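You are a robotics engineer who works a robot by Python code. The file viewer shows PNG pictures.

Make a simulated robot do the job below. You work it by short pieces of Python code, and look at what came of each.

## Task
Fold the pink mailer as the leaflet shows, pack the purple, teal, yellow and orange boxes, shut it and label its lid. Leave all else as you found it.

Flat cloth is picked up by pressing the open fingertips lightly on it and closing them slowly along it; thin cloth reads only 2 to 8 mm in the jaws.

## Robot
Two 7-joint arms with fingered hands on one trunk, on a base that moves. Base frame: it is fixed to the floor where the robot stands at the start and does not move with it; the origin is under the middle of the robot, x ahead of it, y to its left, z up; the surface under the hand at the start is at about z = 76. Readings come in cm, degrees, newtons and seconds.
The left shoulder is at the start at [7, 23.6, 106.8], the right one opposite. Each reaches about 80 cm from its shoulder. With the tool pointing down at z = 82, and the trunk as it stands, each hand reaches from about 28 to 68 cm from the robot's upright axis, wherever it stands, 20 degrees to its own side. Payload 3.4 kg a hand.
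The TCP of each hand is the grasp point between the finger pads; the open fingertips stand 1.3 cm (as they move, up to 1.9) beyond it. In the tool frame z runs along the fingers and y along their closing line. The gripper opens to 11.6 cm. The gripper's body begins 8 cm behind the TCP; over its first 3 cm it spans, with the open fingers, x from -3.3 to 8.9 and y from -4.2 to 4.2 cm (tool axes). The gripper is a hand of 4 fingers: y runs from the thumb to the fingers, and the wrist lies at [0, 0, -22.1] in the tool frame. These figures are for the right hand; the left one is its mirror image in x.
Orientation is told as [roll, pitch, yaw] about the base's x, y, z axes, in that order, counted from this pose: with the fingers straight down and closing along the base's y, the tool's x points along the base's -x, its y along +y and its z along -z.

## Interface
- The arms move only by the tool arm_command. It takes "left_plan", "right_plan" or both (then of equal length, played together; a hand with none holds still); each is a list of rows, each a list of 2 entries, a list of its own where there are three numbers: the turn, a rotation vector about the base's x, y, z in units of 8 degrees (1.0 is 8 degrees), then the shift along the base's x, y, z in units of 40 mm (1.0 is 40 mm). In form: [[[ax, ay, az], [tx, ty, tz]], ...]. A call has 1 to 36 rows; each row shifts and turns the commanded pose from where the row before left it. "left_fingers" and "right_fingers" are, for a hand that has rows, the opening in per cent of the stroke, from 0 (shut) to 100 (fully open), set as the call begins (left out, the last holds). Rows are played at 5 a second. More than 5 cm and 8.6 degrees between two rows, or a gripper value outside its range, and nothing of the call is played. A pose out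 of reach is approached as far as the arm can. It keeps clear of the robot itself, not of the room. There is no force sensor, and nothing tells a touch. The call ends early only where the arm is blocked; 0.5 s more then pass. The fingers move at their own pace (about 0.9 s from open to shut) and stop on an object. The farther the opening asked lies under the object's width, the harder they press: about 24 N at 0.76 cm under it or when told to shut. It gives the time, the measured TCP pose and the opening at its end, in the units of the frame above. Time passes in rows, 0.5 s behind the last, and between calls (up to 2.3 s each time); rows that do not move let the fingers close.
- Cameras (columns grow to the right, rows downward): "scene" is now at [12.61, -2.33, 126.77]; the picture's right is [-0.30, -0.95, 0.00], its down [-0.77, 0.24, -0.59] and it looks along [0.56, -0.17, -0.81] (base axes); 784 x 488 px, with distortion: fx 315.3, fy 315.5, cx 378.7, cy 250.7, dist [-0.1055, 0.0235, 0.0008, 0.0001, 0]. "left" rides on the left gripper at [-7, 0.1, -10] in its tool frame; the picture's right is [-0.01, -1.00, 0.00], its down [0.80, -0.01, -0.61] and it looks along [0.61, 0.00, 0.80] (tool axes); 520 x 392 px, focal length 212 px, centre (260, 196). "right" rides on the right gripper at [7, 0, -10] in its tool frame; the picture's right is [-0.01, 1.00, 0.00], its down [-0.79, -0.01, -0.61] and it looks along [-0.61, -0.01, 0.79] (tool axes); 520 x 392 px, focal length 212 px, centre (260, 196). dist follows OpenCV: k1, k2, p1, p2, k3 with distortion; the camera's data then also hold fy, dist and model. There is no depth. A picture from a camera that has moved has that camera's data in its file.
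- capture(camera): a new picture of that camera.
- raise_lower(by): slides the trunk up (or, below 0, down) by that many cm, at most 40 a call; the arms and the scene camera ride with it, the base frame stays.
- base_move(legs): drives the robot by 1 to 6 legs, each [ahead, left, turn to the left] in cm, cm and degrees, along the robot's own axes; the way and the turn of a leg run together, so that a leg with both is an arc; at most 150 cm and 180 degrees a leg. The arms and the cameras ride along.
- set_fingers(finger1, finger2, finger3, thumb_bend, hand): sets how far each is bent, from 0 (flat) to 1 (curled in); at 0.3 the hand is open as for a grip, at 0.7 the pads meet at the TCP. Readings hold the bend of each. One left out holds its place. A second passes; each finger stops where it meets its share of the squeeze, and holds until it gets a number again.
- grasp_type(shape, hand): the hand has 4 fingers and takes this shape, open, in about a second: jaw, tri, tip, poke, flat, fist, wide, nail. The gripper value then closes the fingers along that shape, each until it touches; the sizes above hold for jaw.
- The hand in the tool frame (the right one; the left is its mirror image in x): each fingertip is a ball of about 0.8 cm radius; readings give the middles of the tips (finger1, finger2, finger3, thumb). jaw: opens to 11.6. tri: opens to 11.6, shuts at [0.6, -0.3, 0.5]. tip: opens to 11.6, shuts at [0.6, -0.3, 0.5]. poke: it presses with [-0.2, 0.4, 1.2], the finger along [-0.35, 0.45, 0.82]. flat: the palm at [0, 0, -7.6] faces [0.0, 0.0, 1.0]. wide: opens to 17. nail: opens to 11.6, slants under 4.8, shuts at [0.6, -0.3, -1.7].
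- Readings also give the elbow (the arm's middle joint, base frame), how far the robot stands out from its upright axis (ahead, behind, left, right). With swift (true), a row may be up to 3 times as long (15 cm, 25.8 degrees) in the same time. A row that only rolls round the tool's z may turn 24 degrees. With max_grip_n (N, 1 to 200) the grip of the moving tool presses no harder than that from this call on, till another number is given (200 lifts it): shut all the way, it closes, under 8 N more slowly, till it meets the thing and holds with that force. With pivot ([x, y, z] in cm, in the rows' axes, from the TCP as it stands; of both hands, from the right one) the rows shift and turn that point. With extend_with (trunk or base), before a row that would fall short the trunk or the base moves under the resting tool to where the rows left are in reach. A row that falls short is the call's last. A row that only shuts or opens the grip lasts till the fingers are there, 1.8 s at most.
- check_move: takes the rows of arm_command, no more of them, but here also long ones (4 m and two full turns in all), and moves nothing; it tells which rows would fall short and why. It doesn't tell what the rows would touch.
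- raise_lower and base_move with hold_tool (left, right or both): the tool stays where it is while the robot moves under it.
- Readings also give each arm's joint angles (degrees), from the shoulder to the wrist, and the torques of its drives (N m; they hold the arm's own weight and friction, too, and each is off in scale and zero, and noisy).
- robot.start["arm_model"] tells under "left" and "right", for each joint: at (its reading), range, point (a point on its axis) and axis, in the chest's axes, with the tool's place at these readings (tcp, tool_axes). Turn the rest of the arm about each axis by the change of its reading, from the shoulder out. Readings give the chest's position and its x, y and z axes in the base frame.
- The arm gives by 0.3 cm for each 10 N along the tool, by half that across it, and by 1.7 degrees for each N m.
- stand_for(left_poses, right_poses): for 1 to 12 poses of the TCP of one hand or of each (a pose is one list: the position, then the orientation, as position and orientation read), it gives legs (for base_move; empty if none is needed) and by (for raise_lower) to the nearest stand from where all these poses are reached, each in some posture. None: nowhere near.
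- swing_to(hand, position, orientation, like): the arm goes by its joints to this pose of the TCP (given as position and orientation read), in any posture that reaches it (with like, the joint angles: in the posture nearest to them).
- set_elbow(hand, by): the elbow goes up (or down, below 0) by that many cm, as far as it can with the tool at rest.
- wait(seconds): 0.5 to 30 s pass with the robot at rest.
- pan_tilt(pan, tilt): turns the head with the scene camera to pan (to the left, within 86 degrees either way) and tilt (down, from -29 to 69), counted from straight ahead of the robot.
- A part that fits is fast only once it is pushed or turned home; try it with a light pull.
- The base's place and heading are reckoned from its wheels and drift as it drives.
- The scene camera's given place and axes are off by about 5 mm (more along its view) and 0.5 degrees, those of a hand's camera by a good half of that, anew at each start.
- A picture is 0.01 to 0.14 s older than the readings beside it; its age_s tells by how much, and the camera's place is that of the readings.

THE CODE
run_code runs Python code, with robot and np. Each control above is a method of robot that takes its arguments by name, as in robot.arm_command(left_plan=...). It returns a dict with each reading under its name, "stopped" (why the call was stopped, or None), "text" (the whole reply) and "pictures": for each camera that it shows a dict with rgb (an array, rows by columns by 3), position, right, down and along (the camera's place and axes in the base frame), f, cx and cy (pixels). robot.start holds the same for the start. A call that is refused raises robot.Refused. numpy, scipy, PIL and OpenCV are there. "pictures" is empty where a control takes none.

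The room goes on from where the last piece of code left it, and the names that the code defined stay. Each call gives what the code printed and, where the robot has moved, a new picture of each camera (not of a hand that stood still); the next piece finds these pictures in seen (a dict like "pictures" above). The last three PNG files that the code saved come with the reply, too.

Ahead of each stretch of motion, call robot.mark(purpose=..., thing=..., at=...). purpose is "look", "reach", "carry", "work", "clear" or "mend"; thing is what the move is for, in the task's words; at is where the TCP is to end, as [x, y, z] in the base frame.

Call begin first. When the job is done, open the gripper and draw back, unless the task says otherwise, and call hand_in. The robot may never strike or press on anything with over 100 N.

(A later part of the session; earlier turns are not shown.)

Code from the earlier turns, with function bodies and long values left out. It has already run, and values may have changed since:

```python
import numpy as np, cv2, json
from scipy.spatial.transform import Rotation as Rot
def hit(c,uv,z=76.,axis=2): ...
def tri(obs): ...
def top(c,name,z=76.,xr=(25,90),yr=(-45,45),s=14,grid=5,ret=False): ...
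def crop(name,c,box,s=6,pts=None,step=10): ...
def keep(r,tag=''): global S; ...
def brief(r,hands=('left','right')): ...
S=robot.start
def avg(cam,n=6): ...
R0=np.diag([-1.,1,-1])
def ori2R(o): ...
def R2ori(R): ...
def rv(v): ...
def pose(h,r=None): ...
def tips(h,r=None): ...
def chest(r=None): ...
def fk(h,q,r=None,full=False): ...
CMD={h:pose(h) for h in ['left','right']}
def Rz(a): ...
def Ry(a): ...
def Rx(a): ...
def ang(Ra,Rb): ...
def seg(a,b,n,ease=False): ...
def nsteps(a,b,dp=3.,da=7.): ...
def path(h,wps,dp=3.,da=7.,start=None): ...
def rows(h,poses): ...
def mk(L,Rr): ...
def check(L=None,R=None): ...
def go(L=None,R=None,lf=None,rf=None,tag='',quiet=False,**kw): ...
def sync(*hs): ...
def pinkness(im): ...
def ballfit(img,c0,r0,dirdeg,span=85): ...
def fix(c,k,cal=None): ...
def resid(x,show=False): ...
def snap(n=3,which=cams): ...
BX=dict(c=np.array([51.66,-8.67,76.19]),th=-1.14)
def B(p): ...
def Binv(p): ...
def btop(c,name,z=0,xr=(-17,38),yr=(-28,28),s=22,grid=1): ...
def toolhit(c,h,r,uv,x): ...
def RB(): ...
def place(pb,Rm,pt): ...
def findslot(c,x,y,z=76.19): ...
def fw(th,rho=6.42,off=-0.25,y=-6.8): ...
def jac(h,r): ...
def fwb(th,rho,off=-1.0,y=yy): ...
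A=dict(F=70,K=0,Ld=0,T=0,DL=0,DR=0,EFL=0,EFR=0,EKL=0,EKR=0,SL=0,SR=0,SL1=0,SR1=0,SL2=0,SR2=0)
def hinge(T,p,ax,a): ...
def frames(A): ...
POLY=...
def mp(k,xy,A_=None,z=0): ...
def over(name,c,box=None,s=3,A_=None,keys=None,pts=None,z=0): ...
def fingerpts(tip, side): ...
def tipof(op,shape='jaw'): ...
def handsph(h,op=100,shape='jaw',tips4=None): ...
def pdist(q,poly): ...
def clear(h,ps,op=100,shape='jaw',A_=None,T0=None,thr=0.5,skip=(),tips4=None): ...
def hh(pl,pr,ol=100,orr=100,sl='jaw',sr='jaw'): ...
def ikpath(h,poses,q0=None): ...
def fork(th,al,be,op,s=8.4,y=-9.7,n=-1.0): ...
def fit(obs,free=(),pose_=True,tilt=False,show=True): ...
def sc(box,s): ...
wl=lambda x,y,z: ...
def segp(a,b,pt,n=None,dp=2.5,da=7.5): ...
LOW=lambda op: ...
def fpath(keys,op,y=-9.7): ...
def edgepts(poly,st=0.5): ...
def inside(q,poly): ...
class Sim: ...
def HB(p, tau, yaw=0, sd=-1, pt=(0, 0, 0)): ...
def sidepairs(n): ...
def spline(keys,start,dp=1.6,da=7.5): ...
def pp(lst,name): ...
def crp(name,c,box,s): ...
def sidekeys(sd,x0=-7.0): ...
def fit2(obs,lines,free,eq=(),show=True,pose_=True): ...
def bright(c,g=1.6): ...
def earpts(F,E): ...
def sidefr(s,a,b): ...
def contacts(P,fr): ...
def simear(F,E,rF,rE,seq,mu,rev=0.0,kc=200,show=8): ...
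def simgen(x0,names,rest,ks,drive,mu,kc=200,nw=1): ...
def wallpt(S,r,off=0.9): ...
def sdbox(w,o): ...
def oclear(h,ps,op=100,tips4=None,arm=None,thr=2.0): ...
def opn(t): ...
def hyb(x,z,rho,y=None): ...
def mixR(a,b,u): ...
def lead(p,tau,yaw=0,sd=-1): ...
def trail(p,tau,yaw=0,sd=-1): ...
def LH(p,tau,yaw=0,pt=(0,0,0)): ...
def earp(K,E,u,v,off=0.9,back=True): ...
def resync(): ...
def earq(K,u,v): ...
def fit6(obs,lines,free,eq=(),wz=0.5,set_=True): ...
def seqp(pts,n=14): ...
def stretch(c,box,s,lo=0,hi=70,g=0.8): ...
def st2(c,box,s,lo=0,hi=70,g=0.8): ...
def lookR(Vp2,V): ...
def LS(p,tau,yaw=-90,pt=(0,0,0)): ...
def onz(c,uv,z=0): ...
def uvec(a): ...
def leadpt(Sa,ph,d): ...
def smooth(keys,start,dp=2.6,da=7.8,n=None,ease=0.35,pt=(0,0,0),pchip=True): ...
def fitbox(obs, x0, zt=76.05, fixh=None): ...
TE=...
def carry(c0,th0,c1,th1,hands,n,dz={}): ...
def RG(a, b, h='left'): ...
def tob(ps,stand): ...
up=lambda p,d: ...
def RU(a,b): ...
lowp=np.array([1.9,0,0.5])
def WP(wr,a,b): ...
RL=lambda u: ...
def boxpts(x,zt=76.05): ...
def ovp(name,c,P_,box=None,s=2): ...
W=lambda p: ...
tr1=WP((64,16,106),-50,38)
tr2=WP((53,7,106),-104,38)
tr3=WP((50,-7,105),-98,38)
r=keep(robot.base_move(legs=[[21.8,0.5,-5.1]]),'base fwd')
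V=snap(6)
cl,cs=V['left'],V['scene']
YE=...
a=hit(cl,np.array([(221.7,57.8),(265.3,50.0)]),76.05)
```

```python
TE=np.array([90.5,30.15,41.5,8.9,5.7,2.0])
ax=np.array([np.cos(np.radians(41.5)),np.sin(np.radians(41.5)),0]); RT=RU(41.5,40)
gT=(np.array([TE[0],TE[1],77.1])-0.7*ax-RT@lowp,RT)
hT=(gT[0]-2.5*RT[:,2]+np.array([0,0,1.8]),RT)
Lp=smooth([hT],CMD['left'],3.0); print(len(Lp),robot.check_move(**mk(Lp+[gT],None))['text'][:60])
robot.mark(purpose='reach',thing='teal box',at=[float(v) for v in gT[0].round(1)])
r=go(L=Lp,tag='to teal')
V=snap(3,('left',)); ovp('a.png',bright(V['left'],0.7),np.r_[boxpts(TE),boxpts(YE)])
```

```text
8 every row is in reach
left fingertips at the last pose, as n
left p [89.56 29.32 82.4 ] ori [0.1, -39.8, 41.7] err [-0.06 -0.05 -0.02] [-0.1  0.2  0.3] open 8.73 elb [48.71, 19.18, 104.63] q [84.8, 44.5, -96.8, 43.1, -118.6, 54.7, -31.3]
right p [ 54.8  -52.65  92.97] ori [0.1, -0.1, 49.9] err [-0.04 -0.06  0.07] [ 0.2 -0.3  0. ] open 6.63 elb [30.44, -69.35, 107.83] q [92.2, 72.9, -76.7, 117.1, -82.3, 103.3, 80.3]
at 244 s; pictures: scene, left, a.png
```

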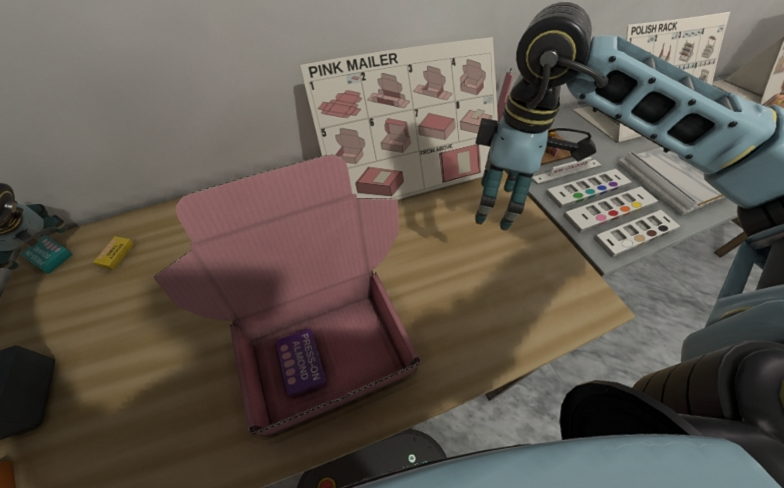

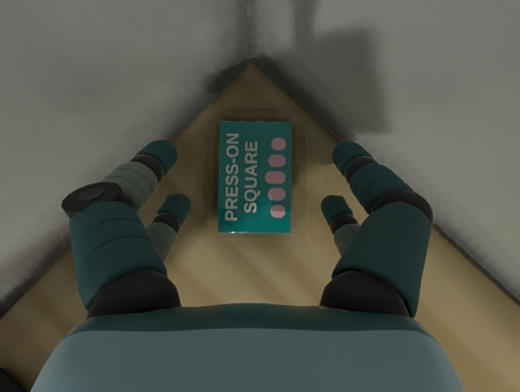

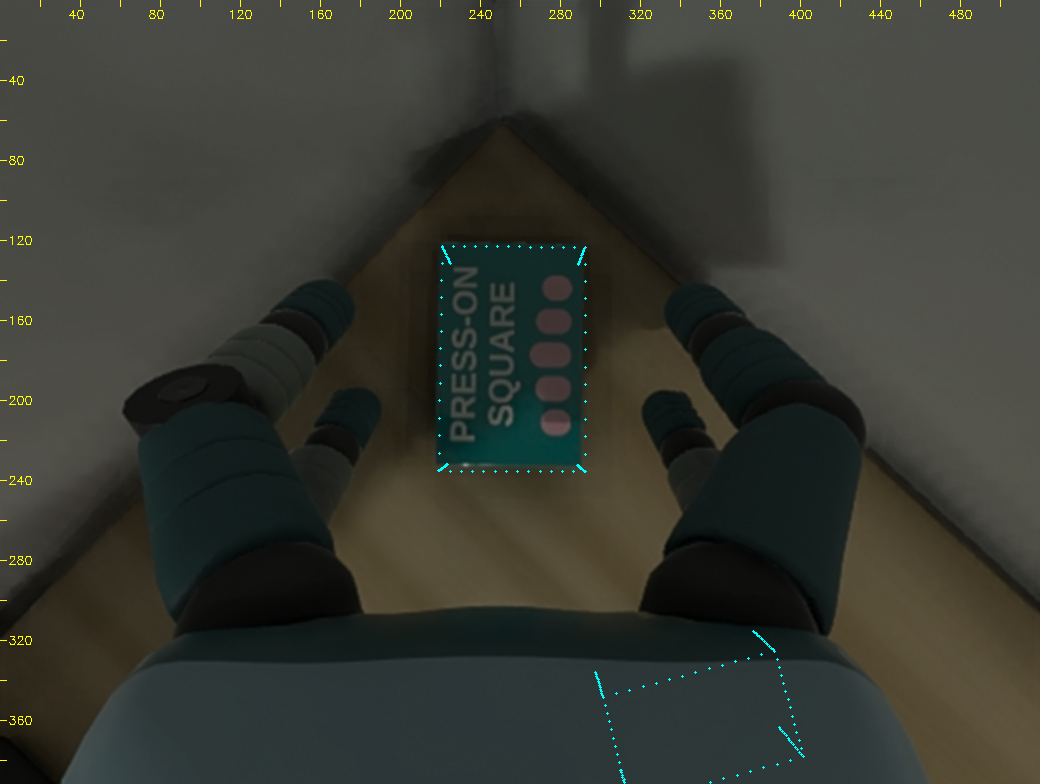

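```python
gT=(gT[0]+0.3*ax+np.array([-0.05,0.06,0]),RT)
r=go(L=smooth([gT],CMD['left'],1.3),tag='down teal',quiet=True)
r=go(L=[gT]*2,lf=0,max_grip_n=20,tag='grip teal')
print(r['left_fingertips'],tips('left').round(2))
V=snap(3,('left',)); ovp('a.png',bright(V['left'],0.7),boxpts(TE))
```

```text
left p [90.89 30.71 78.65] ori [0.1, -39.9, 41.7] err [-0.11  0.01 -0.05] [-0.   0.1  0.3] open 1.2 elb [51.45, 12.17, 101.83] q [79.6, 29.2, -99.4, 12.8, -104.5, 45.2, -46.8]
right p [ 54.81 -52.66  92.96] ori [0.2, 0.0, 50.0] err [-0.03 -0.07  0.06] [ 0.2 -0.1  0.1] open 6.63 elb [30.44, -69.35, 107.83] q [93.7, 72.9, -78.1, 116.9, -81.8, 103.2, 80.3]
[[-1.95, 0.77, 0.46], [1.9, 3.33, 0.46], [1.96, -3.34, 0.47], [-1.75, -0.26, 0.42]] [[91.71 32.48 79.55]
 [87.8  32.42 77.08]
 [92.22 27.42 77.03]
 [92.27 31.59 79.45]]
at 253 s; pictures: scene, left, a.png
```

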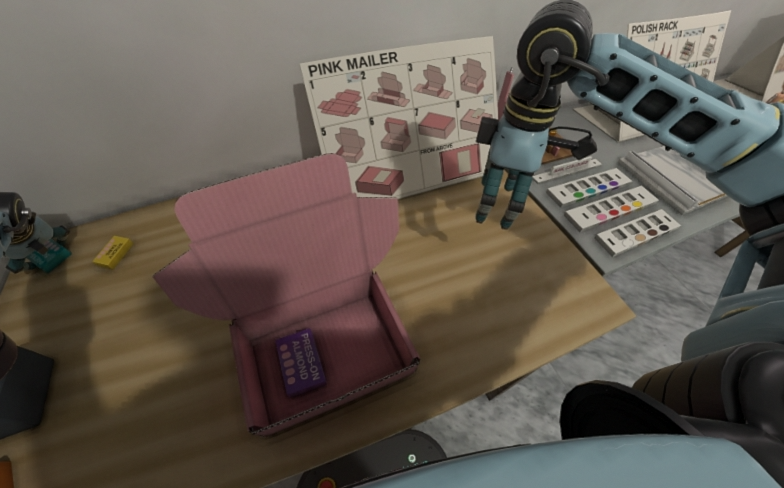

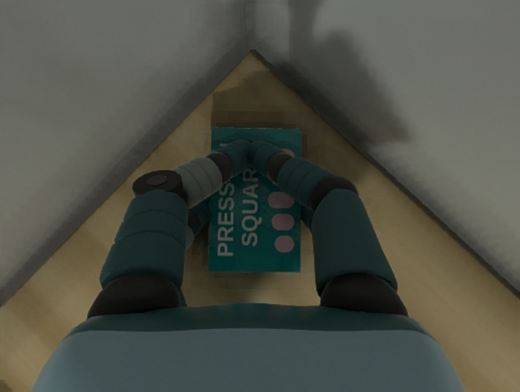

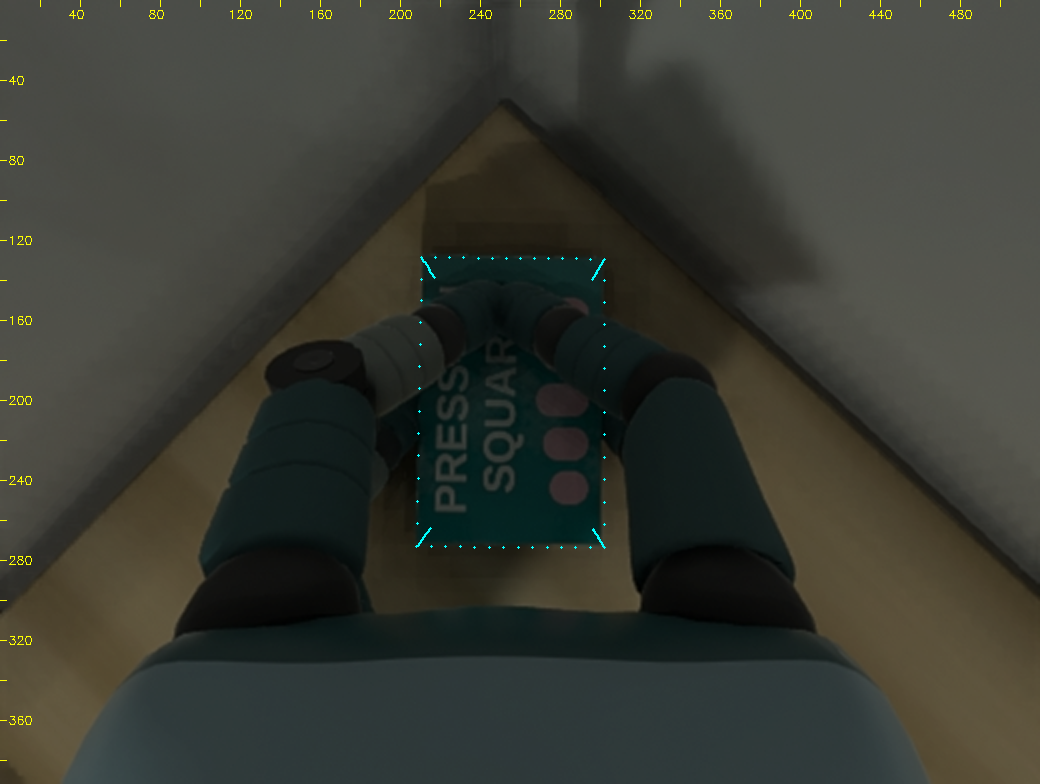

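```python
V=snap(6); cs,cr=V['scene'],V['right']
crp('a.png',bright(cs,0.6),(220,255,430,445),5)
crp('b.png',bright(cr,0.7),(370,135,520,340),5)
```

```text
at 265 s; pictures: a.png, b.png
```

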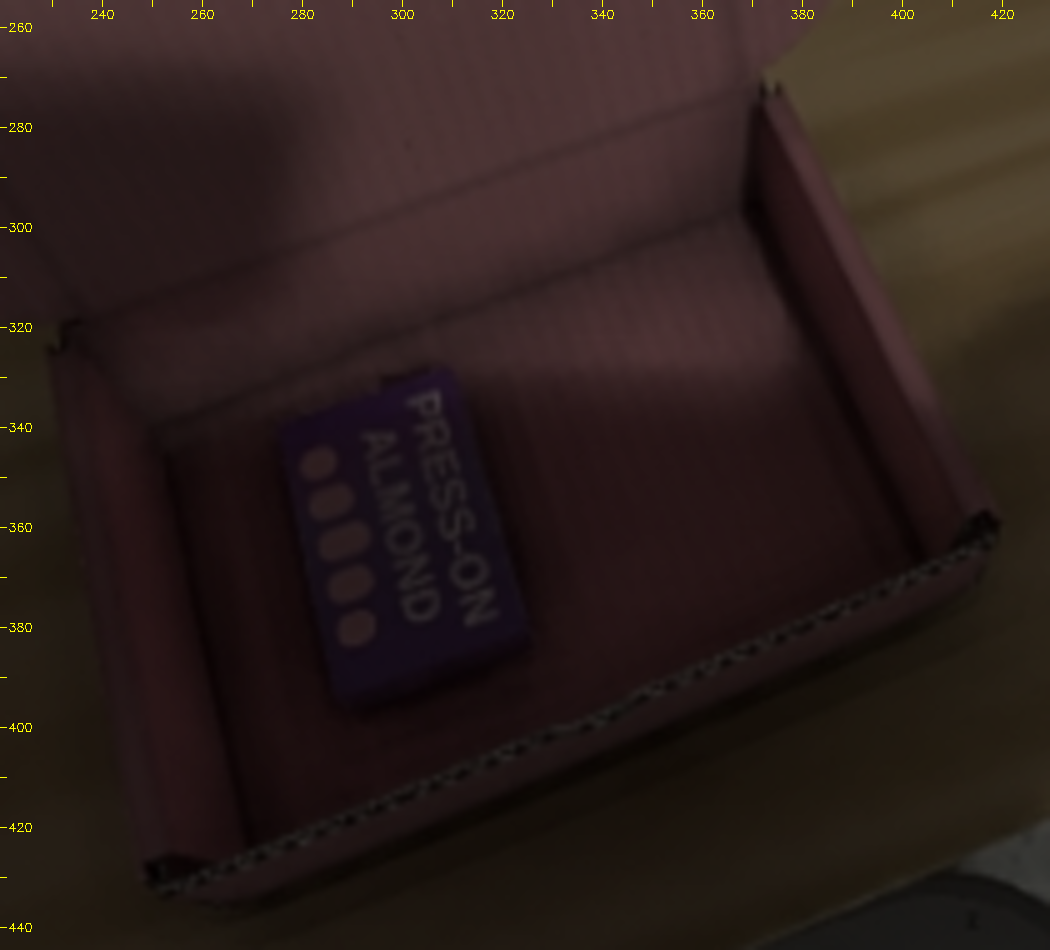

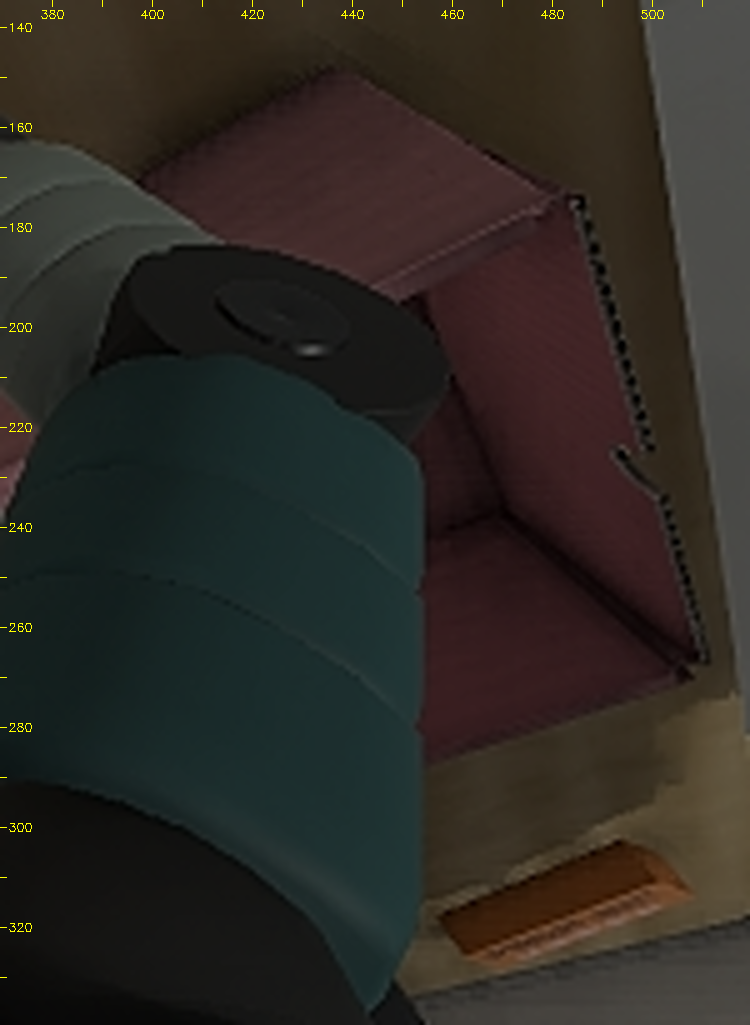

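```python
obs=[(cs,(419.5,359.5),'SR',(-7.8,-18.75,-0.19)),(cs,(375.8,271.7),'SR',(7.8,-18.75,-0.19)),(cs,(229,324.3),'SL',(7.8,18.75,-0.19)),(cs,(248,431),'SL',(-7.8,18.75,-0.19)),(cs,(417,362.5),'F',(-14.5,-11.55,-0.095)),(cs,(251,433),'F',(-14.5,11.55,-0.095)),(cs,(368.5,296),'base',(7.55,-10.85)),
(cr,(437.5,147.5),'SR',(-7.8,-11.78,-0.19)),(cr,(484.5,174.5),'F',(-14.5,-11.55,-0.095)),(cr,(510.5,266.5),'F',(-14.5,11.55,-0.095)),(cs,(152.5,277),'DL',(26.7,16.8)),(cs,(396.5,199),'DR',(26.7,-16.8))]
fit2(obs,[(cs,(300,299.5),'K',(14.5,-11),(14.5,11))],['F','K','Ld','SR','SL'])
print(Binv(hit(cs,np.array([(275,340),(310,327.3),(325.5,382),(287,396)]),78.13)).round(2))
pT=place((0,-3.3,0.95+0.05),RU(BX['th']-90,40),lowp)
keysT=[(gT[0]+np.array([-2.2,-1.6,4.0]),RT),WP((70,19,104),5,40),tr1,tr2,tr3,(pT[0]+np.array([0,0.3,6.5]),RU(BX['th']-90,39))]
Lp=smooth(keysT,CMD['left'],3.6,8); print(len(Lp))
print(robot.check_move(**mk(Lp+[pT],None))['text'][:200])
x,y,hd=S['robot x, y, heading']; sh=np.array([x,y,0])+Rz(hd)@np.array([7,23.6,106.8])
ik=ikpath('left',Lp)
for (q,el,wr,e),p in list(zip(ik,Lp))[::2]: print(p[0].round(0),round(np.linalg.norm(wr-sh),1),el.round(0),q.round(0),clear('left',p,46,thr=1.5,skip=('base',)),oclear('left',p,46,arm=(el,wr)))
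```

```text
pose [ 47.54 -21.07   0.83] {'F': 87.0, 'K': 89.3, 'Ld': -15.5, 'SR': 89.3, 'SL': 89.9} res [0.7 0.5 0.4 0.5 0.9 1.  2.2 2.6 2.3 3.5 0.9 0.7] [0.3]
[[ 5.06  6.73  1.89]
 [ 4.99  0.87  1.89]
 [-4.26  1.23  1.89]
 [-4.03  7.09  1.89]]
33
every row is in reach
left fingertips at the last pose, as now bent (base frame): [[48.4, -27.3, 79.6], [50.9, -24.3, 77.2], [44.2, -24.4, 77.2], [47.4, -27.2, 79.7]]
[90. 30. 80.] 57.3 [ 50.  17. 103.] [  84.   39. -104.   32. -110.   49.  -35.]  
[88. 29. 83.] 54.4 [ 48.  21. 106.] [  91.   49. -107.   53. -116.   55.  -26.]  
[87. 26. 85.] 50.9 [ 45.  24. 107.] [  95.   57. -107.   69. -118.   55.  -29.]  
[85. 22. 87.] 48.0 [ 42.  26. 108.] [  98.   65. -106.   80. -113.   51.  -44.]  
[83. 19. 87.] 46.0 [ 40.  27. 108.] [  99.   70. -105.   87. -104.   47.  -62.]  
[81. 15. 88.] 44.3 [ 39.  28. 107.] [  99.   74. -104.   92.  -95.   46.  -79.]  
[78. 12. 88.] 42.7 [ 38.  29. 107.] [  99.   76. -102.   97.  -87.   48.  -92.]  
[75.  8. 89.] 41.1 [ 37.  29. 107.] [  99.   77. -101.  102.  -80.   50. -104.]  
[72.  5. 89.] 39.7 [ 36.  29. 107.] [  99.   79. -100.  105.  -72.   53. -118.]  
[66.  2. 89.] 37.1 [ 35.  30. 107.] [  98.   83. -100.  112.  -66.   58. -131.]  
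[60.  0. 89.] 33.5 [ 33.  30. 107.] [  98.   87.  -99.  121.  -62.   63. -141.] DL/thtip^1.2 
[54. -2. 89.] 29.8 [ 31.  31. 106.] [  98.   90.  -99.  130.  -60.   66. -147.] DL/f1prox_1.3 DL/f1mid_-0.8 DL/f1tip^-0.8 
[50. -6. 89.] 27.4 [ 33.  30. 107.] [  98.   87.  -99.  135.  -60.   65. -147.] DL/f2prox^1.0 DL/f2mid^1.0 
[ 49. -11.  88.] 26.7 [ 37.  29. 107.] [  98.   77.  -99.  137.  -63.   60. -139.] DL/f2prox^1.2 
[ 48. -17.  88.] 26.4 [ 43.  25. 108.] [  98.   63. -101.  137.  -72.   51. -120.]  
[ 48. -22.  87.] 26.1 [ 47.  21. 109.] [ 100.   51. -104.  138.  -88.   43.  -95.]  
[ 48. -25.  85.] 26.3 [ 49.  19. 109.] [  98.   43. -106.  137. -103.   40.  -75.]
at 268 s; pictures: scene
```

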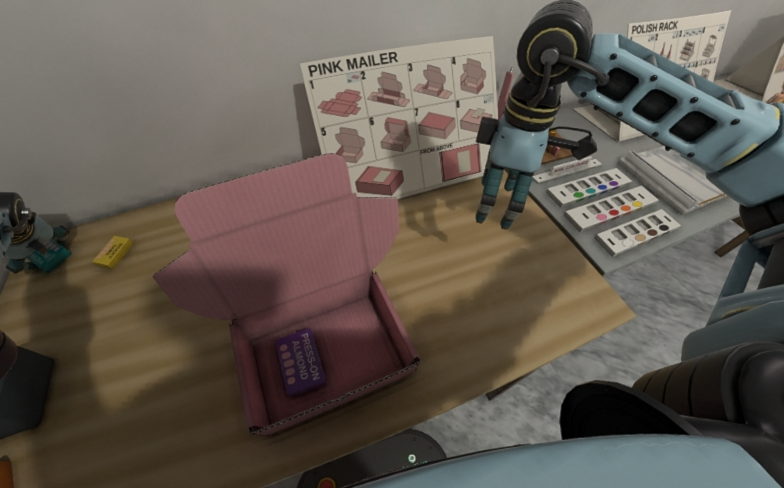

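```python
def held(h,x):
    p,R_=pose(h); P_=np.array([np.array([x[0],x[1],76.05])+Rz(x[2])@np.array([a*x[3]/2,b*x[4]/2,c*x[5]]) for a in (-1,-.5,0,.5,1) for b in (-1,0,1) for c in (0,1)]); return (P_-p)@R_
def hclear(ps,Q,A_=None,thr=1.5):
    q=Binv(ps[0]+Q@ps[1].T); out=[]
    for k,T in frames(A_ or A).items():
        if k[0]=='E': continue
        d=pdist((np.c_[q,np.ones(len(q))]@np.linalg.inv(T).T)[:,:3],POLY[k]).min()
        if d<thr: out.append('%s %.1f'%(k,d))
    return ' '.join(out)
TE[:2]+=0.2*ax[:2]; QT=held('left',TE)
trA=WP((65,19,105.5),-55,39); trB=WP((55,17,106),-98,38); trC=WP((51.5,6,106),-103,38); trD=WP((49.5,-7,105.5),-96,38)
keysT=[(gT[0]+np.array([-2.4,-1.6,4.0]),RT),WP((71,19.5,103.5),3,40),trA,trB,trC,trD,(pT[0]+np.array([0,0.3,5.0]),RU(BX['th']-90,40))]
Lp=smooth(keysT,CMD['left'],4.0,8.2); print(len(Lp))
print(robot.check_move(**mk(Lp+[pT] if len(Lp)<36 else Lp,None))['text'][:100])
ik=ikpath('left',Lp)
for (q,el,wr,e),p in list(zip(ik,Lp))[12:]: print(p[0].round(0),round(np.linalg.norm(wr-sh),1),el.round(0),clear('left',p,46,thr=1.5,skip=('base',)),'|',hclear(p,QT,thr=2.5),oclear('left',p,46,arm=(el,wr)))
print(Binv(pT[0]+QT@pT[1].T).min(0).round(2),Binv(pT[0]+QT@pT[1].T).max(0).round(2),clear('left',pT,58,thr=1.5))
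```

```text
35
every row is in reach
left fingertips at the last pose, as now bent (base frame): [[48.4, -27.3, 79.
[80. 13. 88.] 44.8 [ 39.  28. 107.]  |  
[79. 12. 88.] 44.1 [ 38.  28. 107.]  |  
[77. 10. 88.] 43.4 [ 38.  29. 107.]  |  
[76.  9. 88.] 42.8 [ 37.  29. 107.]  |  
[74.  8. 88.] 42.2 [ 36.  29. 107.]  |  
[72.  7. 88.] 41.7 [ 36.  29. 107.]  |  
[69.  7. 88.] 40.6 [ 35.  30. 107.]  |  
[65.  6. 88.] 39.1 [ 33.  30. 107.]  |  
[62.  6. 89.] 37.3 [ 32.  31. 106.]  |  
[58.  5. 89.] 35.4 [ 30.  31. 106.]  |  wall/elbow 1.9
[55.  4. 89.] 33.6 [ 29.  31. 106.]  |  wall/elbow 1.8
[53.  4. 89.] 32.1 [ 28.  31. 106.]  |  wall/elbow 1.7
[51.  2. 89.] 30.4 [ 28.  31. 106.]  |  wall/elbow 1.7
[50. -1. 89.] 28.2 [ 29.  31. 106.]  |  wall/elbow 1.8
[49. -5. 89.] 26.4 [ 31.  31. 106.]  |  
[48. -8. 89.] 25.5 [ 34.  30. 107.]  |  
[ 48. -11.  89.] 25.2 [ 37.  29. 107.]  |  
[ 48. -15.  88.] 25.2 [ 40.  27. 107.]  |  
[ 48. -18.  88.] 25.5 [ 43.  25. 108.]  |  
[ 48. -21.  88.] 25.8 [ 46.  23. 108.]  |  
[ 48. -23.  87.] 25.9 [ 47.  21. 108.]  |  
[ 48. -24.  85.] 26.2 [ 48.  20. 107.]  |  
[ 48. -25.  84.] 26.5 [ 49.  19. 107.]  |  
[-3.03 -8.44 -0.01] [2.71 0.49 2.02] base/f2mid^0.8 base/f2tip^0.2 base/f3mid^0.8 base/f3tip^0.2 K/f1prox^1.4 K/f2prox^1.4 Ld/f1prox^1.4 table/f2tip 0.4
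at 270 s; pictures: scene
```

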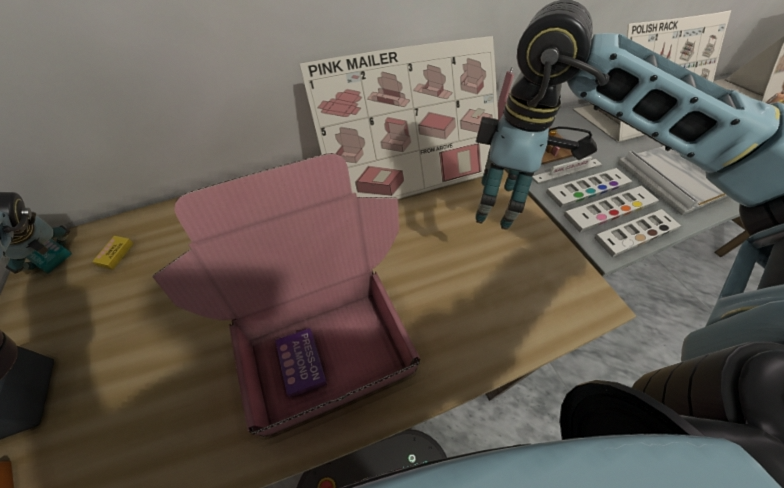

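```python
import inspect
print(pose('left'), pose('right'))
print(len(Lp), pT, gT)
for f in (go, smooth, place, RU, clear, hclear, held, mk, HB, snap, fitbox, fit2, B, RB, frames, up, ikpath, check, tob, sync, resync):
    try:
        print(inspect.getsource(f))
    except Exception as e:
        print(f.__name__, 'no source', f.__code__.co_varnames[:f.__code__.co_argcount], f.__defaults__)
```

```text
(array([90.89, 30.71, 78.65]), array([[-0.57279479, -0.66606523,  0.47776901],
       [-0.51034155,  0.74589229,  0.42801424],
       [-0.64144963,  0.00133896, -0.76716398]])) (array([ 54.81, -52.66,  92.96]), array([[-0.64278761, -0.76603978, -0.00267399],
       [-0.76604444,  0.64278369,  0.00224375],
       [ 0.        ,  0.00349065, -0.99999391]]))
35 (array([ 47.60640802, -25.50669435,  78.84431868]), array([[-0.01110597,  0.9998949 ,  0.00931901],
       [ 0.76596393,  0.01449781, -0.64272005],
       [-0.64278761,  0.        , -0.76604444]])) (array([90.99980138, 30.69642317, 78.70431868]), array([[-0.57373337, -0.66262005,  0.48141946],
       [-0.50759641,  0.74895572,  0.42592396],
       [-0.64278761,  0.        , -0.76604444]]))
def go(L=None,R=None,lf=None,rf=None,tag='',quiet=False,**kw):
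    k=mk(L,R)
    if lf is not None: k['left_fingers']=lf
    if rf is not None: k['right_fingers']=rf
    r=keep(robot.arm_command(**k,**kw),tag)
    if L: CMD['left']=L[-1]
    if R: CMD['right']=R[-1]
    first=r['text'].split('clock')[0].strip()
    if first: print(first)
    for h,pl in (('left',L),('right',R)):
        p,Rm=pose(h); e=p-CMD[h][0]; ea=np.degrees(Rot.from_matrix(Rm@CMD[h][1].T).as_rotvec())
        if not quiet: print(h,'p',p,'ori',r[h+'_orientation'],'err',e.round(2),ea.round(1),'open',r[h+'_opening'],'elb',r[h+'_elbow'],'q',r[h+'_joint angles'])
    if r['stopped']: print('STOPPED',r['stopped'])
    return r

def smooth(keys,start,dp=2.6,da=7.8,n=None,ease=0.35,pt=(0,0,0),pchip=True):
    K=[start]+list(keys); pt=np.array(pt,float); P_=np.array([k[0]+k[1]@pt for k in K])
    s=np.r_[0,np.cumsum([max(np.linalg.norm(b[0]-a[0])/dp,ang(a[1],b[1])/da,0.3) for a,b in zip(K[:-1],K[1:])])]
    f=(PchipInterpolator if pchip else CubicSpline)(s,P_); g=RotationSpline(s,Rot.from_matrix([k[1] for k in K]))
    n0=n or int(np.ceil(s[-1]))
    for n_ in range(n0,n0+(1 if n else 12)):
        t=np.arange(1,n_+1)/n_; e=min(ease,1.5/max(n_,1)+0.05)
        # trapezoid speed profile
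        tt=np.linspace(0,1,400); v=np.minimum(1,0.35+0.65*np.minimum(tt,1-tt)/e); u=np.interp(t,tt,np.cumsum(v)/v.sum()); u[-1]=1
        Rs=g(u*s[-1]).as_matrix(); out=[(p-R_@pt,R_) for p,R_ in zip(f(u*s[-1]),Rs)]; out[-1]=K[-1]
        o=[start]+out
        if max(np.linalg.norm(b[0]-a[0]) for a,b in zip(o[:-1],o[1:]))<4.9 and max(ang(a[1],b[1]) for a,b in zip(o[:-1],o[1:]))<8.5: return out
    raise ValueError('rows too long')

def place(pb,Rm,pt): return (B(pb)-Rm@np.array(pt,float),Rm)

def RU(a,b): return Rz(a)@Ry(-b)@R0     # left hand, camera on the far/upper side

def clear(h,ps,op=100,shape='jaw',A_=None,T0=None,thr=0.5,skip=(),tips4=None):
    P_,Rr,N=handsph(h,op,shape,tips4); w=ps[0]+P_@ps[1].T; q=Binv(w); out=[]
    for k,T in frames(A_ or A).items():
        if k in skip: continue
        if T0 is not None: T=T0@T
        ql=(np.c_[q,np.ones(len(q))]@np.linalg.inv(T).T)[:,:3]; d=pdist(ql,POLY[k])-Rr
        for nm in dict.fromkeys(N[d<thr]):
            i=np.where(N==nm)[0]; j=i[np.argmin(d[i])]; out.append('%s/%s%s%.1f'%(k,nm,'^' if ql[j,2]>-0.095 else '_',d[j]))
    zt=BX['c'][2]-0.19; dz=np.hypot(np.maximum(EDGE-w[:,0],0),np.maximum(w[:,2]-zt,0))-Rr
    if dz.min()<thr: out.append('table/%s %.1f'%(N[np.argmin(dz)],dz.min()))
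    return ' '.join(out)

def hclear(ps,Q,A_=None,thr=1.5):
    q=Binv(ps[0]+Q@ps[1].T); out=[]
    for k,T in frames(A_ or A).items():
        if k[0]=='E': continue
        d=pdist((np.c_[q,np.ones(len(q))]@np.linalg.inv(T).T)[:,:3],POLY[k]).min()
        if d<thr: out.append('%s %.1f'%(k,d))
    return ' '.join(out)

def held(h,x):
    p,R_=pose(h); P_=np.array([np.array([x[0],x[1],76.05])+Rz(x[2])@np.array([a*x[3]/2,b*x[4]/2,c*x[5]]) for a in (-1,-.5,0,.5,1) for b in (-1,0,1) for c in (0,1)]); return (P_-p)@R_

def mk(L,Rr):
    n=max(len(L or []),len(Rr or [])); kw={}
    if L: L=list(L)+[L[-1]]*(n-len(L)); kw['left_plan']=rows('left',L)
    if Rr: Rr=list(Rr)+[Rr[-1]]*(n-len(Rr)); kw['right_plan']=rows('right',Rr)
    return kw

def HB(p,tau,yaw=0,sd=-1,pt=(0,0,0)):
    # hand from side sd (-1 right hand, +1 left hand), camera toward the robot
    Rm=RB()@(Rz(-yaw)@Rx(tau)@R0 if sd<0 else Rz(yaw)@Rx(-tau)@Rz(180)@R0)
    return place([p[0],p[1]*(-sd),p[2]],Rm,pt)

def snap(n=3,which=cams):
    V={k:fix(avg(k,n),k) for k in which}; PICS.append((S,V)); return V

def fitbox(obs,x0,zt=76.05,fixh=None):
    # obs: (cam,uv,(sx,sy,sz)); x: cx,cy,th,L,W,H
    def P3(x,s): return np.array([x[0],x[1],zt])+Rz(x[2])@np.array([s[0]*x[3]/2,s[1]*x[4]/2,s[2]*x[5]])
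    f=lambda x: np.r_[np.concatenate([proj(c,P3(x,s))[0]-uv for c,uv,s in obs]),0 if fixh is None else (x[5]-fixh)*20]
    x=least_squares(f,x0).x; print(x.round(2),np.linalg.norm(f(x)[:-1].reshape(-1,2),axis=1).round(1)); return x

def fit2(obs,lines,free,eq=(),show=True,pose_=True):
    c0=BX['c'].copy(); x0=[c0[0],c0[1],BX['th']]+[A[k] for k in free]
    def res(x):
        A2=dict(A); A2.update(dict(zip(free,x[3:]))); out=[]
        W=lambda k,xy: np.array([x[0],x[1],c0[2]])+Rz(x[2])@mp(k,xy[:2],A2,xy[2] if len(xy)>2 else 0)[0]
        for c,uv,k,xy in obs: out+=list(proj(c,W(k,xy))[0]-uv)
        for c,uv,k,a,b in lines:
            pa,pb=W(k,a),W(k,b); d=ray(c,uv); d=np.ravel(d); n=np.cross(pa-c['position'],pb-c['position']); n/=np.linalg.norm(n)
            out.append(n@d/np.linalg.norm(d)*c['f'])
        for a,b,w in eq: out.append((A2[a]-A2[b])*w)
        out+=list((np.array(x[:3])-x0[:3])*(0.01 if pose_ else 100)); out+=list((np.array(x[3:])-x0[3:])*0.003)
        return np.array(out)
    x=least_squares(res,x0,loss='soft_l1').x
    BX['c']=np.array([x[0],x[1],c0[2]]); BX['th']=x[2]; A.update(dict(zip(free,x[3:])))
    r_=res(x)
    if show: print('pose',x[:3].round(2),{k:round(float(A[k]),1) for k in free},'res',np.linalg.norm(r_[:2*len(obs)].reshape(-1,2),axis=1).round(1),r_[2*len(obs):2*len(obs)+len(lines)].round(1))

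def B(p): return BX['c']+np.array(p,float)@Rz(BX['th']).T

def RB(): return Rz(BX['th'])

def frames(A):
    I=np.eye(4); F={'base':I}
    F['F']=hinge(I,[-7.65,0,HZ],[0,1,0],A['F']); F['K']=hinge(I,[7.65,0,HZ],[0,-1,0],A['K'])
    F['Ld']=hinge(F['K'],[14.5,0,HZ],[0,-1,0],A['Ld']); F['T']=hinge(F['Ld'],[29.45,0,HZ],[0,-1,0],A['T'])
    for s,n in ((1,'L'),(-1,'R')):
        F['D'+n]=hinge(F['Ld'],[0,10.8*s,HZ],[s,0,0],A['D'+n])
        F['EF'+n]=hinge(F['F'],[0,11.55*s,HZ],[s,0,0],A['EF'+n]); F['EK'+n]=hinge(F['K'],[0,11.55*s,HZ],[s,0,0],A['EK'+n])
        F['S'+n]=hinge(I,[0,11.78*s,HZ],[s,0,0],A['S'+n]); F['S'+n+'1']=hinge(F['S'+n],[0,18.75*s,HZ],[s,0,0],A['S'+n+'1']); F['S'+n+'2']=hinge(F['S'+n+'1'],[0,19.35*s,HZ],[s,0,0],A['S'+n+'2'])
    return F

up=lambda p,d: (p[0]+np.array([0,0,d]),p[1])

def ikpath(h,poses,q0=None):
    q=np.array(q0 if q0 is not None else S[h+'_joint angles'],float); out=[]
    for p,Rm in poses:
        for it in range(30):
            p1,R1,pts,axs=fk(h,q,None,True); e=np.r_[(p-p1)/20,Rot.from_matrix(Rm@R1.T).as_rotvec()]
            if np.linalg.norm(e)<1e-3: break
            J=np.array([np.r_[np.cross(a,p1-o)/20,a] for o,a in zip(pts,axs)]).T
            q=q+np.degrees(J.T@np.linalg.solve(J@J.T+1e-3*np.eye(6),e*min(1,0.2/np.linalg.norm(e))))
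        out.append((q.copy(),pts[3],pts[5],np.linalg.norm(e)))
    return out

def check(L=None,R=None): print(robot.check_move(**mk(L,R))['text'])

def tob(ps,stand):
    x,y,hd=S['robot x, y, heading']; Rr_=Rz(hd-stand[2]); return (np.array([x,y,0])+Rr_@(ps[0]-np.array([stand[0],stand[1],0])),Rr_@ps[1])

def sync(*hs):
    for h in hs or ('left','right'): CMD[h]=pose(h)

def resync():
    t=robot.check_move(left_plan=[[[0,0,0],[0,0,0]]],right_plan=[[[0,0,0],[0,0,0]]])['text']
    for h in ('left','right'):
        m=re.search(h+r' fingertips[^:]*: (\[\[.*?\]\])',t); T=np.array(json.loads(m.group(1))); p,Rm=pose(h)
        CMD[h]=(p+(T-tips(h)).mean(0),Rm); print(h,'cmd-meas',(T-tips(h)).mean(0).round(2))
at 270 s; pictures: none, as the robot has not moved
```

```python
V=snap(2)
for k in V:
    from PIL import Image
    im=V[k]['rgb']; Image.fromarray(np.clip(im,0,255).astype('uint8')).resize((im.shape[1]*2,im.shape[0]*2),Image.LANCZOS).save(f'/tmp/v_{k}.png')
print(S['left_opening'],S['left_joint angles'])
for i,p in enumerate(Lp): print(i,p[0].round(1),Rot.from_matrix(p[1]@R0.T).as_euler('xyz',degrees=True).round(0))
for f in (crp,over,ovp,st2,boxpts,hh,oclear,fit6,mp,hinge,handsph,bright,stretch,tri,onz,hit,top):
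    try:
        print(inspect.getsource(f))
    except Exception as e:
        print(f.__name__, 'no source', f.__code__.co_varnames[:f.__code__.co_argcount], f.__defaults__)
print(POLY)
```

```text
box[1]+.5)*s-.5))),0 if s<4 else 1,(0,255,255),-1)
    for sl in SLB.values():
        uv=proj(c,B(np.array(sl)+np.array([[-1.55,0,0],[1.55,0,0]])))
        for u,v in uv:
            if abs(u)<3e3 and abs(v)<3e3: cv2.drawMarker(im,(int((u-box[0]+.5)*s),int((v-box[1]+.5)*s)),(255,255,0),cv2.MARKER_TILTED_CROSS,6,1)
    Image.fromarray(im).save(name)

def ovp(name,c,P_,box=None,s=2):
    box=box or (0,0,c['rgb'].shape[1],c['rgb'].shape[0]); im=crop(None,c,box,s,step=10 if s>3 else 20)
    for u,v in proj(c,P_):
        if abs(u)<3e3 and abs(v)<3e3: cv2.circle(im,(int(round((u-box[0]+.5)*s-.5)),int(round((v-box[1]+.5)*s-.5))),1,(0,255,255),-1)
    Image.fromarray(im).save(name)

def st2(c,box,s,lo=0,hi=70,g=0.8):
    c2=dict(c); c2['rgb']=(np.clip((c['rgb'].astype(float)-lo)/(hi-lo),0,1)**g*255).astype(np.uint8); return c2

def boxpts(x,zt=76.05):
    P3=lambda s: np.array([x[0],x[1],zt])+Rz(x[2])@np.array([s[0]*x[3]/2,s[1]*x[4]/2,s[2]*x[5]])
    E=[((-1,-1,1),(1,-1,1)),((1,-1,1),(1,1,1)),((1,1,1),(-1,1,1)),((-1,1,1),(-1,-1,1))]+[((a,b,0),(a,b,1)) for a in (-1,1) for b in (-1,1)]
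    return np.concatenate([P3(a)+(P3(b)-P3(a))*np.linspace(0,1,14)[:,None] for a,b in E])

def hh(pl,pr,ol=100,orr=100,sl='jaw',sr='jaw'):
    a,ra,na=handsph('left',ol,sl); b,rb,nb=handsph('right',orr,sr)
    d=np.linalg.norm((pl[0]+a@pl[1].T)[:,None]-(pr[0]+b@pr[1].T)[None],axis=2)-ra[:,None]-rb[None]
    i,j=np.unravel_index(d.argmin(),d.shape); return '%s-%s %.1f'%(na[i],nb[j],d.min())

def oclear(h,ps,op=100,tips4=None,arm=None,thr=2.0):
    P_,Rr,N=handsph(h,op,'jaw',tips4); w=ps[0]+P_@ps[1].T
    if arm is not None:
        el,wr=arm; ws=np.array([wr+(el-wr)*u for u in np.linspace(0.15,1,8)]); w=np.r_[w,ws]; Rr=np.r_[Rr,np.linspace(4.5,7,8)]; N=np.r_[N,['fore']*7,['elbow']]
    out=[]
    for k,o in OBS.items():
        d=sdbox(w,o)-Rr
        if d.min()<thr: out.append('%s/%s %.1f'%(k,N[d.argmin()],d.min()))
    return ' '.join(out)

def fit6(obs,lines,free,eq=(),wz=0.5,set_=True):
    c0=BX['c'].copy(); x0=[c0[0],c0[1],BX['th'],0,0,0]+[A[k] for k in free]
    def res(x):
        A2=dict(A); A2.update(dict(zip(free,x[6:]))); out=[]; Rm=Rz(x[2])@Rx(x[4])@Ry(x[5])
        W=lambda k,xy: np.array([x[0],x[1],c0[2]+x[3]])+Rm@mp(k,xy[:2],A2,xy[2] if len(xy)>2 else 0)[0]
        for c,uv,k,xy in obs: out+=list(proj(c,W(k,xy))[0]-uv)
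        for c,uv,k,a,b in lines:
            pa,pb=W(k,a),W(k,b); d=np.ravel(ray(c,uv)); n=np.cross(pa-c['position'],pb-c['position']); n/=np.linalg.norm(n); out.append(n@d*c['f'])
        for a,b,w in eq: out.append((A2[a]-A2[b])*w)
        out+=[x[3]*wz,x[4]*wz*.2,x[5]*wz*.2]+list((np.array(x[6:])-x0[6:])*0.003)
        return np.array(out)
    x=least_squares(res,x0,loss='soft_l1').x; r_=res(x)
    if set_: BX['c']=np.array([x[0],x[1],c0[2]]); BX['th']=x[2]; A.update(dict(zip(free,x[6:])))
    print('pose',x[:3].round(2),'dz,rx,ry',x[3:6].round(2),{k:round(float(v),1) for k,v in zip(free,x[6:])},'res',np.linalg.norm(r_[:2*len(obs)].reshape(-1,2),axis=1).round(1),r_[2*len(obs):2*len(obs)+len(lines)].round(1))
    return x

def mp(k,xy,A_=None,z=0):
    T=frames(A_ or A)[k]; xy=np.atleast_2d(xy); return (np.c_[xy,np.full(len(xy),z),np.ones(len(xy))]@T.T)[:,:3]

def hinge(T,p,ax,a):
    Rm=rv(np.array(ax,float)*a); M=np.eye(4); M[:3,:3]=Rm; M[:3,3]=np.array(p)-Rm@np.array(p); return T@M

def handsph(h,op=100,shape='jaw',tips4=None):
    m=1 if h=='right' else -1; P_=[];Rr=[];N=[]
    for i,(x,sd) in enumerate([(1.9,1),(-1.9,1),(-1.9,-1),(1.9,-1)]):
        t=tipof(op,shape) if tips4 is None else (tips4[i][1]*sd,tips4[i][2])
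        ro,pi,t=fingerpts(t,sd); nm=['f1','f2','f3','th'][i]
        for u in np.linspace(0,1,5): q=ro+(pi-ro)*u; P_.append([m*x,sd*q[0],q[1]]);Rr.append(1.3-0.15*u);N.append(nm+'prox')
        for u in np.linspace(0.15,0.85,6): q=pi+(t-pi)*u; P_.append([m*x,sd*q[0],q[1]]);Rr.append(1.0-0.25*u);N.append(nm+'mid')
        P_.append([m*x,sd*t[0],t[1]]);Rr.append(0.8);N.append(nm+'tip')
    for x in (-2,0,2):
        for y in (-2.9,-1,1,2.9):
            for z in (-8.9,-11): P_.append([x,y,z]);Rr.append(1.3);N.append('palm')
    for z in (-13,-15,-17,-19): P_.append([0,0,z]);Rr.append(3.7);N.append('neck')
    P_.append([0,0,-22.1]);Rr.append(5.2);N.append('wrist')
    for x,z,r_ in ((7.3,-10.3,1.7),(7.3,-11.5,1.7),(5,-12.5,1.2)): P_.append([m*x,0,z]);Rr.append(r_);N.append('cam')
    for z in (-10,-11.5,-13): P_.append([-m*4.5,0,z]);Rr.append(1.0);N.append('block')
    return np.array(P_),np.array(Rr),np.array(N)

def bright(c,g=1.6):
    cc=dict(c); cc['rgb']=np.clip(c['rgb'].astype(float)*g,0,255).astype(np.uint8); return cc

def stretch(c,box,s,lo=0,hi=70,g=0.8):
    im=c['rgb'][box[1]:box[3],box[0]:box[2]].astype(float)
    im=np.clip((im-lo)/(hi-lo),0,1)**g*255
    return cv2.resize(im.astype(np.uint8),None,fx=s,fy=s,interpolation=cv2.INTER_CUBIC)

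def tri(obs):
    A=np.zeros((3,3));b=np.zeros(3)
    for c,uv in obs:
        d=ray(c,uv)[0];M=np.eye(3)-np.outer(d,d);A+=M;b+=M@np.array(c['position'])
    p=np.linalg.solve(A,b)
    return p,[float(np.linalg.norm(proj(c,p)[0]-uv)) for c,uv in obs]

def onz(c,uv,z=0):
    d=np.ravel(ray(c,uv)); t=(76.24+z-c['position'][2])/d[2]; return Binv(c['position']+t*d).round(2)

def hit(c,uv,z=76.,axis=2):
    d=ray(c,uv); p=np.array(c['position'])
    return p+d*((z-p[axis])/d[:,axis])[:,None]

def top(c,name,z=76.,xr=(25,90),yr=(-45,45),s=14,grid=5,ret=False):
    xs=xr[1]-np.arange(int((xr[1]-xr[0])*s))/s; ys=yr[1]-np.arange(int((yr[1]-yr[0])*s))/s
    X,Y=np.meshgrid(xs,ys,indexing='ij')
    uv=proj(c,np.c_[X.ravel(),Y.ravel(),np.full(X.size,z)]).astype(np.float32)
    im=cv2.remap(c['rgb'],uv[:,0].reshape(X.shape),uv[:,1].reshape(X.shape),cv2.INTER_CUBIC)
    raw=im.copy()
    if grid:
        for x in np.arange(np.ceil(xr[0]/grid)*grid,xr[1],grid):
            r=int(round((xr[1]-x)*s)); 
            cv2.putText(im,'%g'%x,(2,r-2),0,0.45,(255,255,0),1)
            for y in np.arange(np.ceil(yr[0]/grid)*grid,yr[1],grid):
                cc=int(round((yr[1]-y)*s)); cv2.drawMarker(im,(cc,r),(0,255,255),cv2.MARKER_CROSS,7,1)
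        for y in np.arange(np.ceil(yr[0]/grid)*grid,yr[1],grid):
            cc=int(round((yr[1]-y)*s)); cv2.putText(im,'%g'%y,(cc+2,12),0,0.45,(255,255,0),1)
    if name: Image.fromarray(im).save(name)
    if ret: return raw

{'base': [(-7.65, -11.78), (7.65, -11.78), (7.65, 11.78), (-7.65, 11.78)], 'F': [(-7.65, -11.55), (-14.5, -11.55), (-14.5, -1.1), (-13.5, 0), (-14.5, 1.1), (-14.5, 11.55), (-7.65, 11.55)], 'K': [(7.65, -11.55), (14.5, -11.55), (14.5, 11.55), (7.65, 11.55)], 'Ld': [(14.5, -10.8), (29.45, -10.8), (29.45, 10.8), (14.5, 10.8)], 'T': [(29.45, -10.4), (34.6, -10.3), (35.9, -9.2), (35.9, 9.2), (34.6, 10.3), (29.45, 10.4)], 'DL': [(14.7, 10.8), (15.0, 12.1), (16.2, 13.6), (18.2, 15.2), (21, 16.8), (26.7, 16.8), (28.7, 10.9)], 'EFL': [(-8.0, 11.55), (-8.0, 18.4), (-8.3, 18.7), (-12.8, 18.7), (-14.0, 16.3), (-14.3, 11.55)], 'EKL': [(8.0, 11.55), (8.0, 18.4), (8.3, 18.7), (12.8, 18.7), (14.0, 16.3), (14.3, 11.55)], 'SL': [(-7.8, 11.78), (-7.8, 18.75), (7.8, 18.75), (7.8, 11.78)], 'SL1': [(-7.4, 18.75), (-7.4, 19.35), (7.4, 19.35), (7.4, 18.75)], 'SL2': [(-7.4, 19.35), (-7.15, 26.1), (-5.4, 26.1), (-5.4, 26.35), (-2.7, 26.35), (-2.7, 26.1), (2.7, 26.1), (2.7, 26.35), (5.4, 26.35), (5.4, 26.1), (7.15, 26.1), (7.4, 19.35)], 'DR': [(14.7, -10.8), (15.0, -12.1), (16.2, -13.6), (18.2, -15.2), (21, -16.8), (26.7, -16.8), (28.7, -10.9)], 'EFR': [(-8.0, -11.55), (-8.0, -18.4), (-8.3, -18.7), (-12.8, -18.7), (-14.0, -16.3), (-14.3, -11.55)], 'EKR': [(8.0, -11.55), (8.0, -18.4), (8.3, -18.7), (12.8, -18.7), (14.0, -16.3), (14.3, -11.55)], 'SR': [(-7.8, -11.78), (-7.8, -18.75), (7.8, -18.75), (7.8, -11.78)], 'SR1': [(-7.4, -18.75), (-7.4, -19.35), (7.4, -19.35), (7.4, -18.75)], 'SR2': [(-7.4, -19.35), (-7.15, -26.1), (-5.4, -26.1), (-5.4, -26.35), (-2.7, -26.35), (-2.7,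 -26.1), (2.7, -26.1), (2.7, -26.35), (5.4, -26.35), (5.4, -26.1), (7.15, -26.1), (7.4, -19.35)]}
at 275 s; pictures: v_scene.png, v_left.png, v_right.png
```

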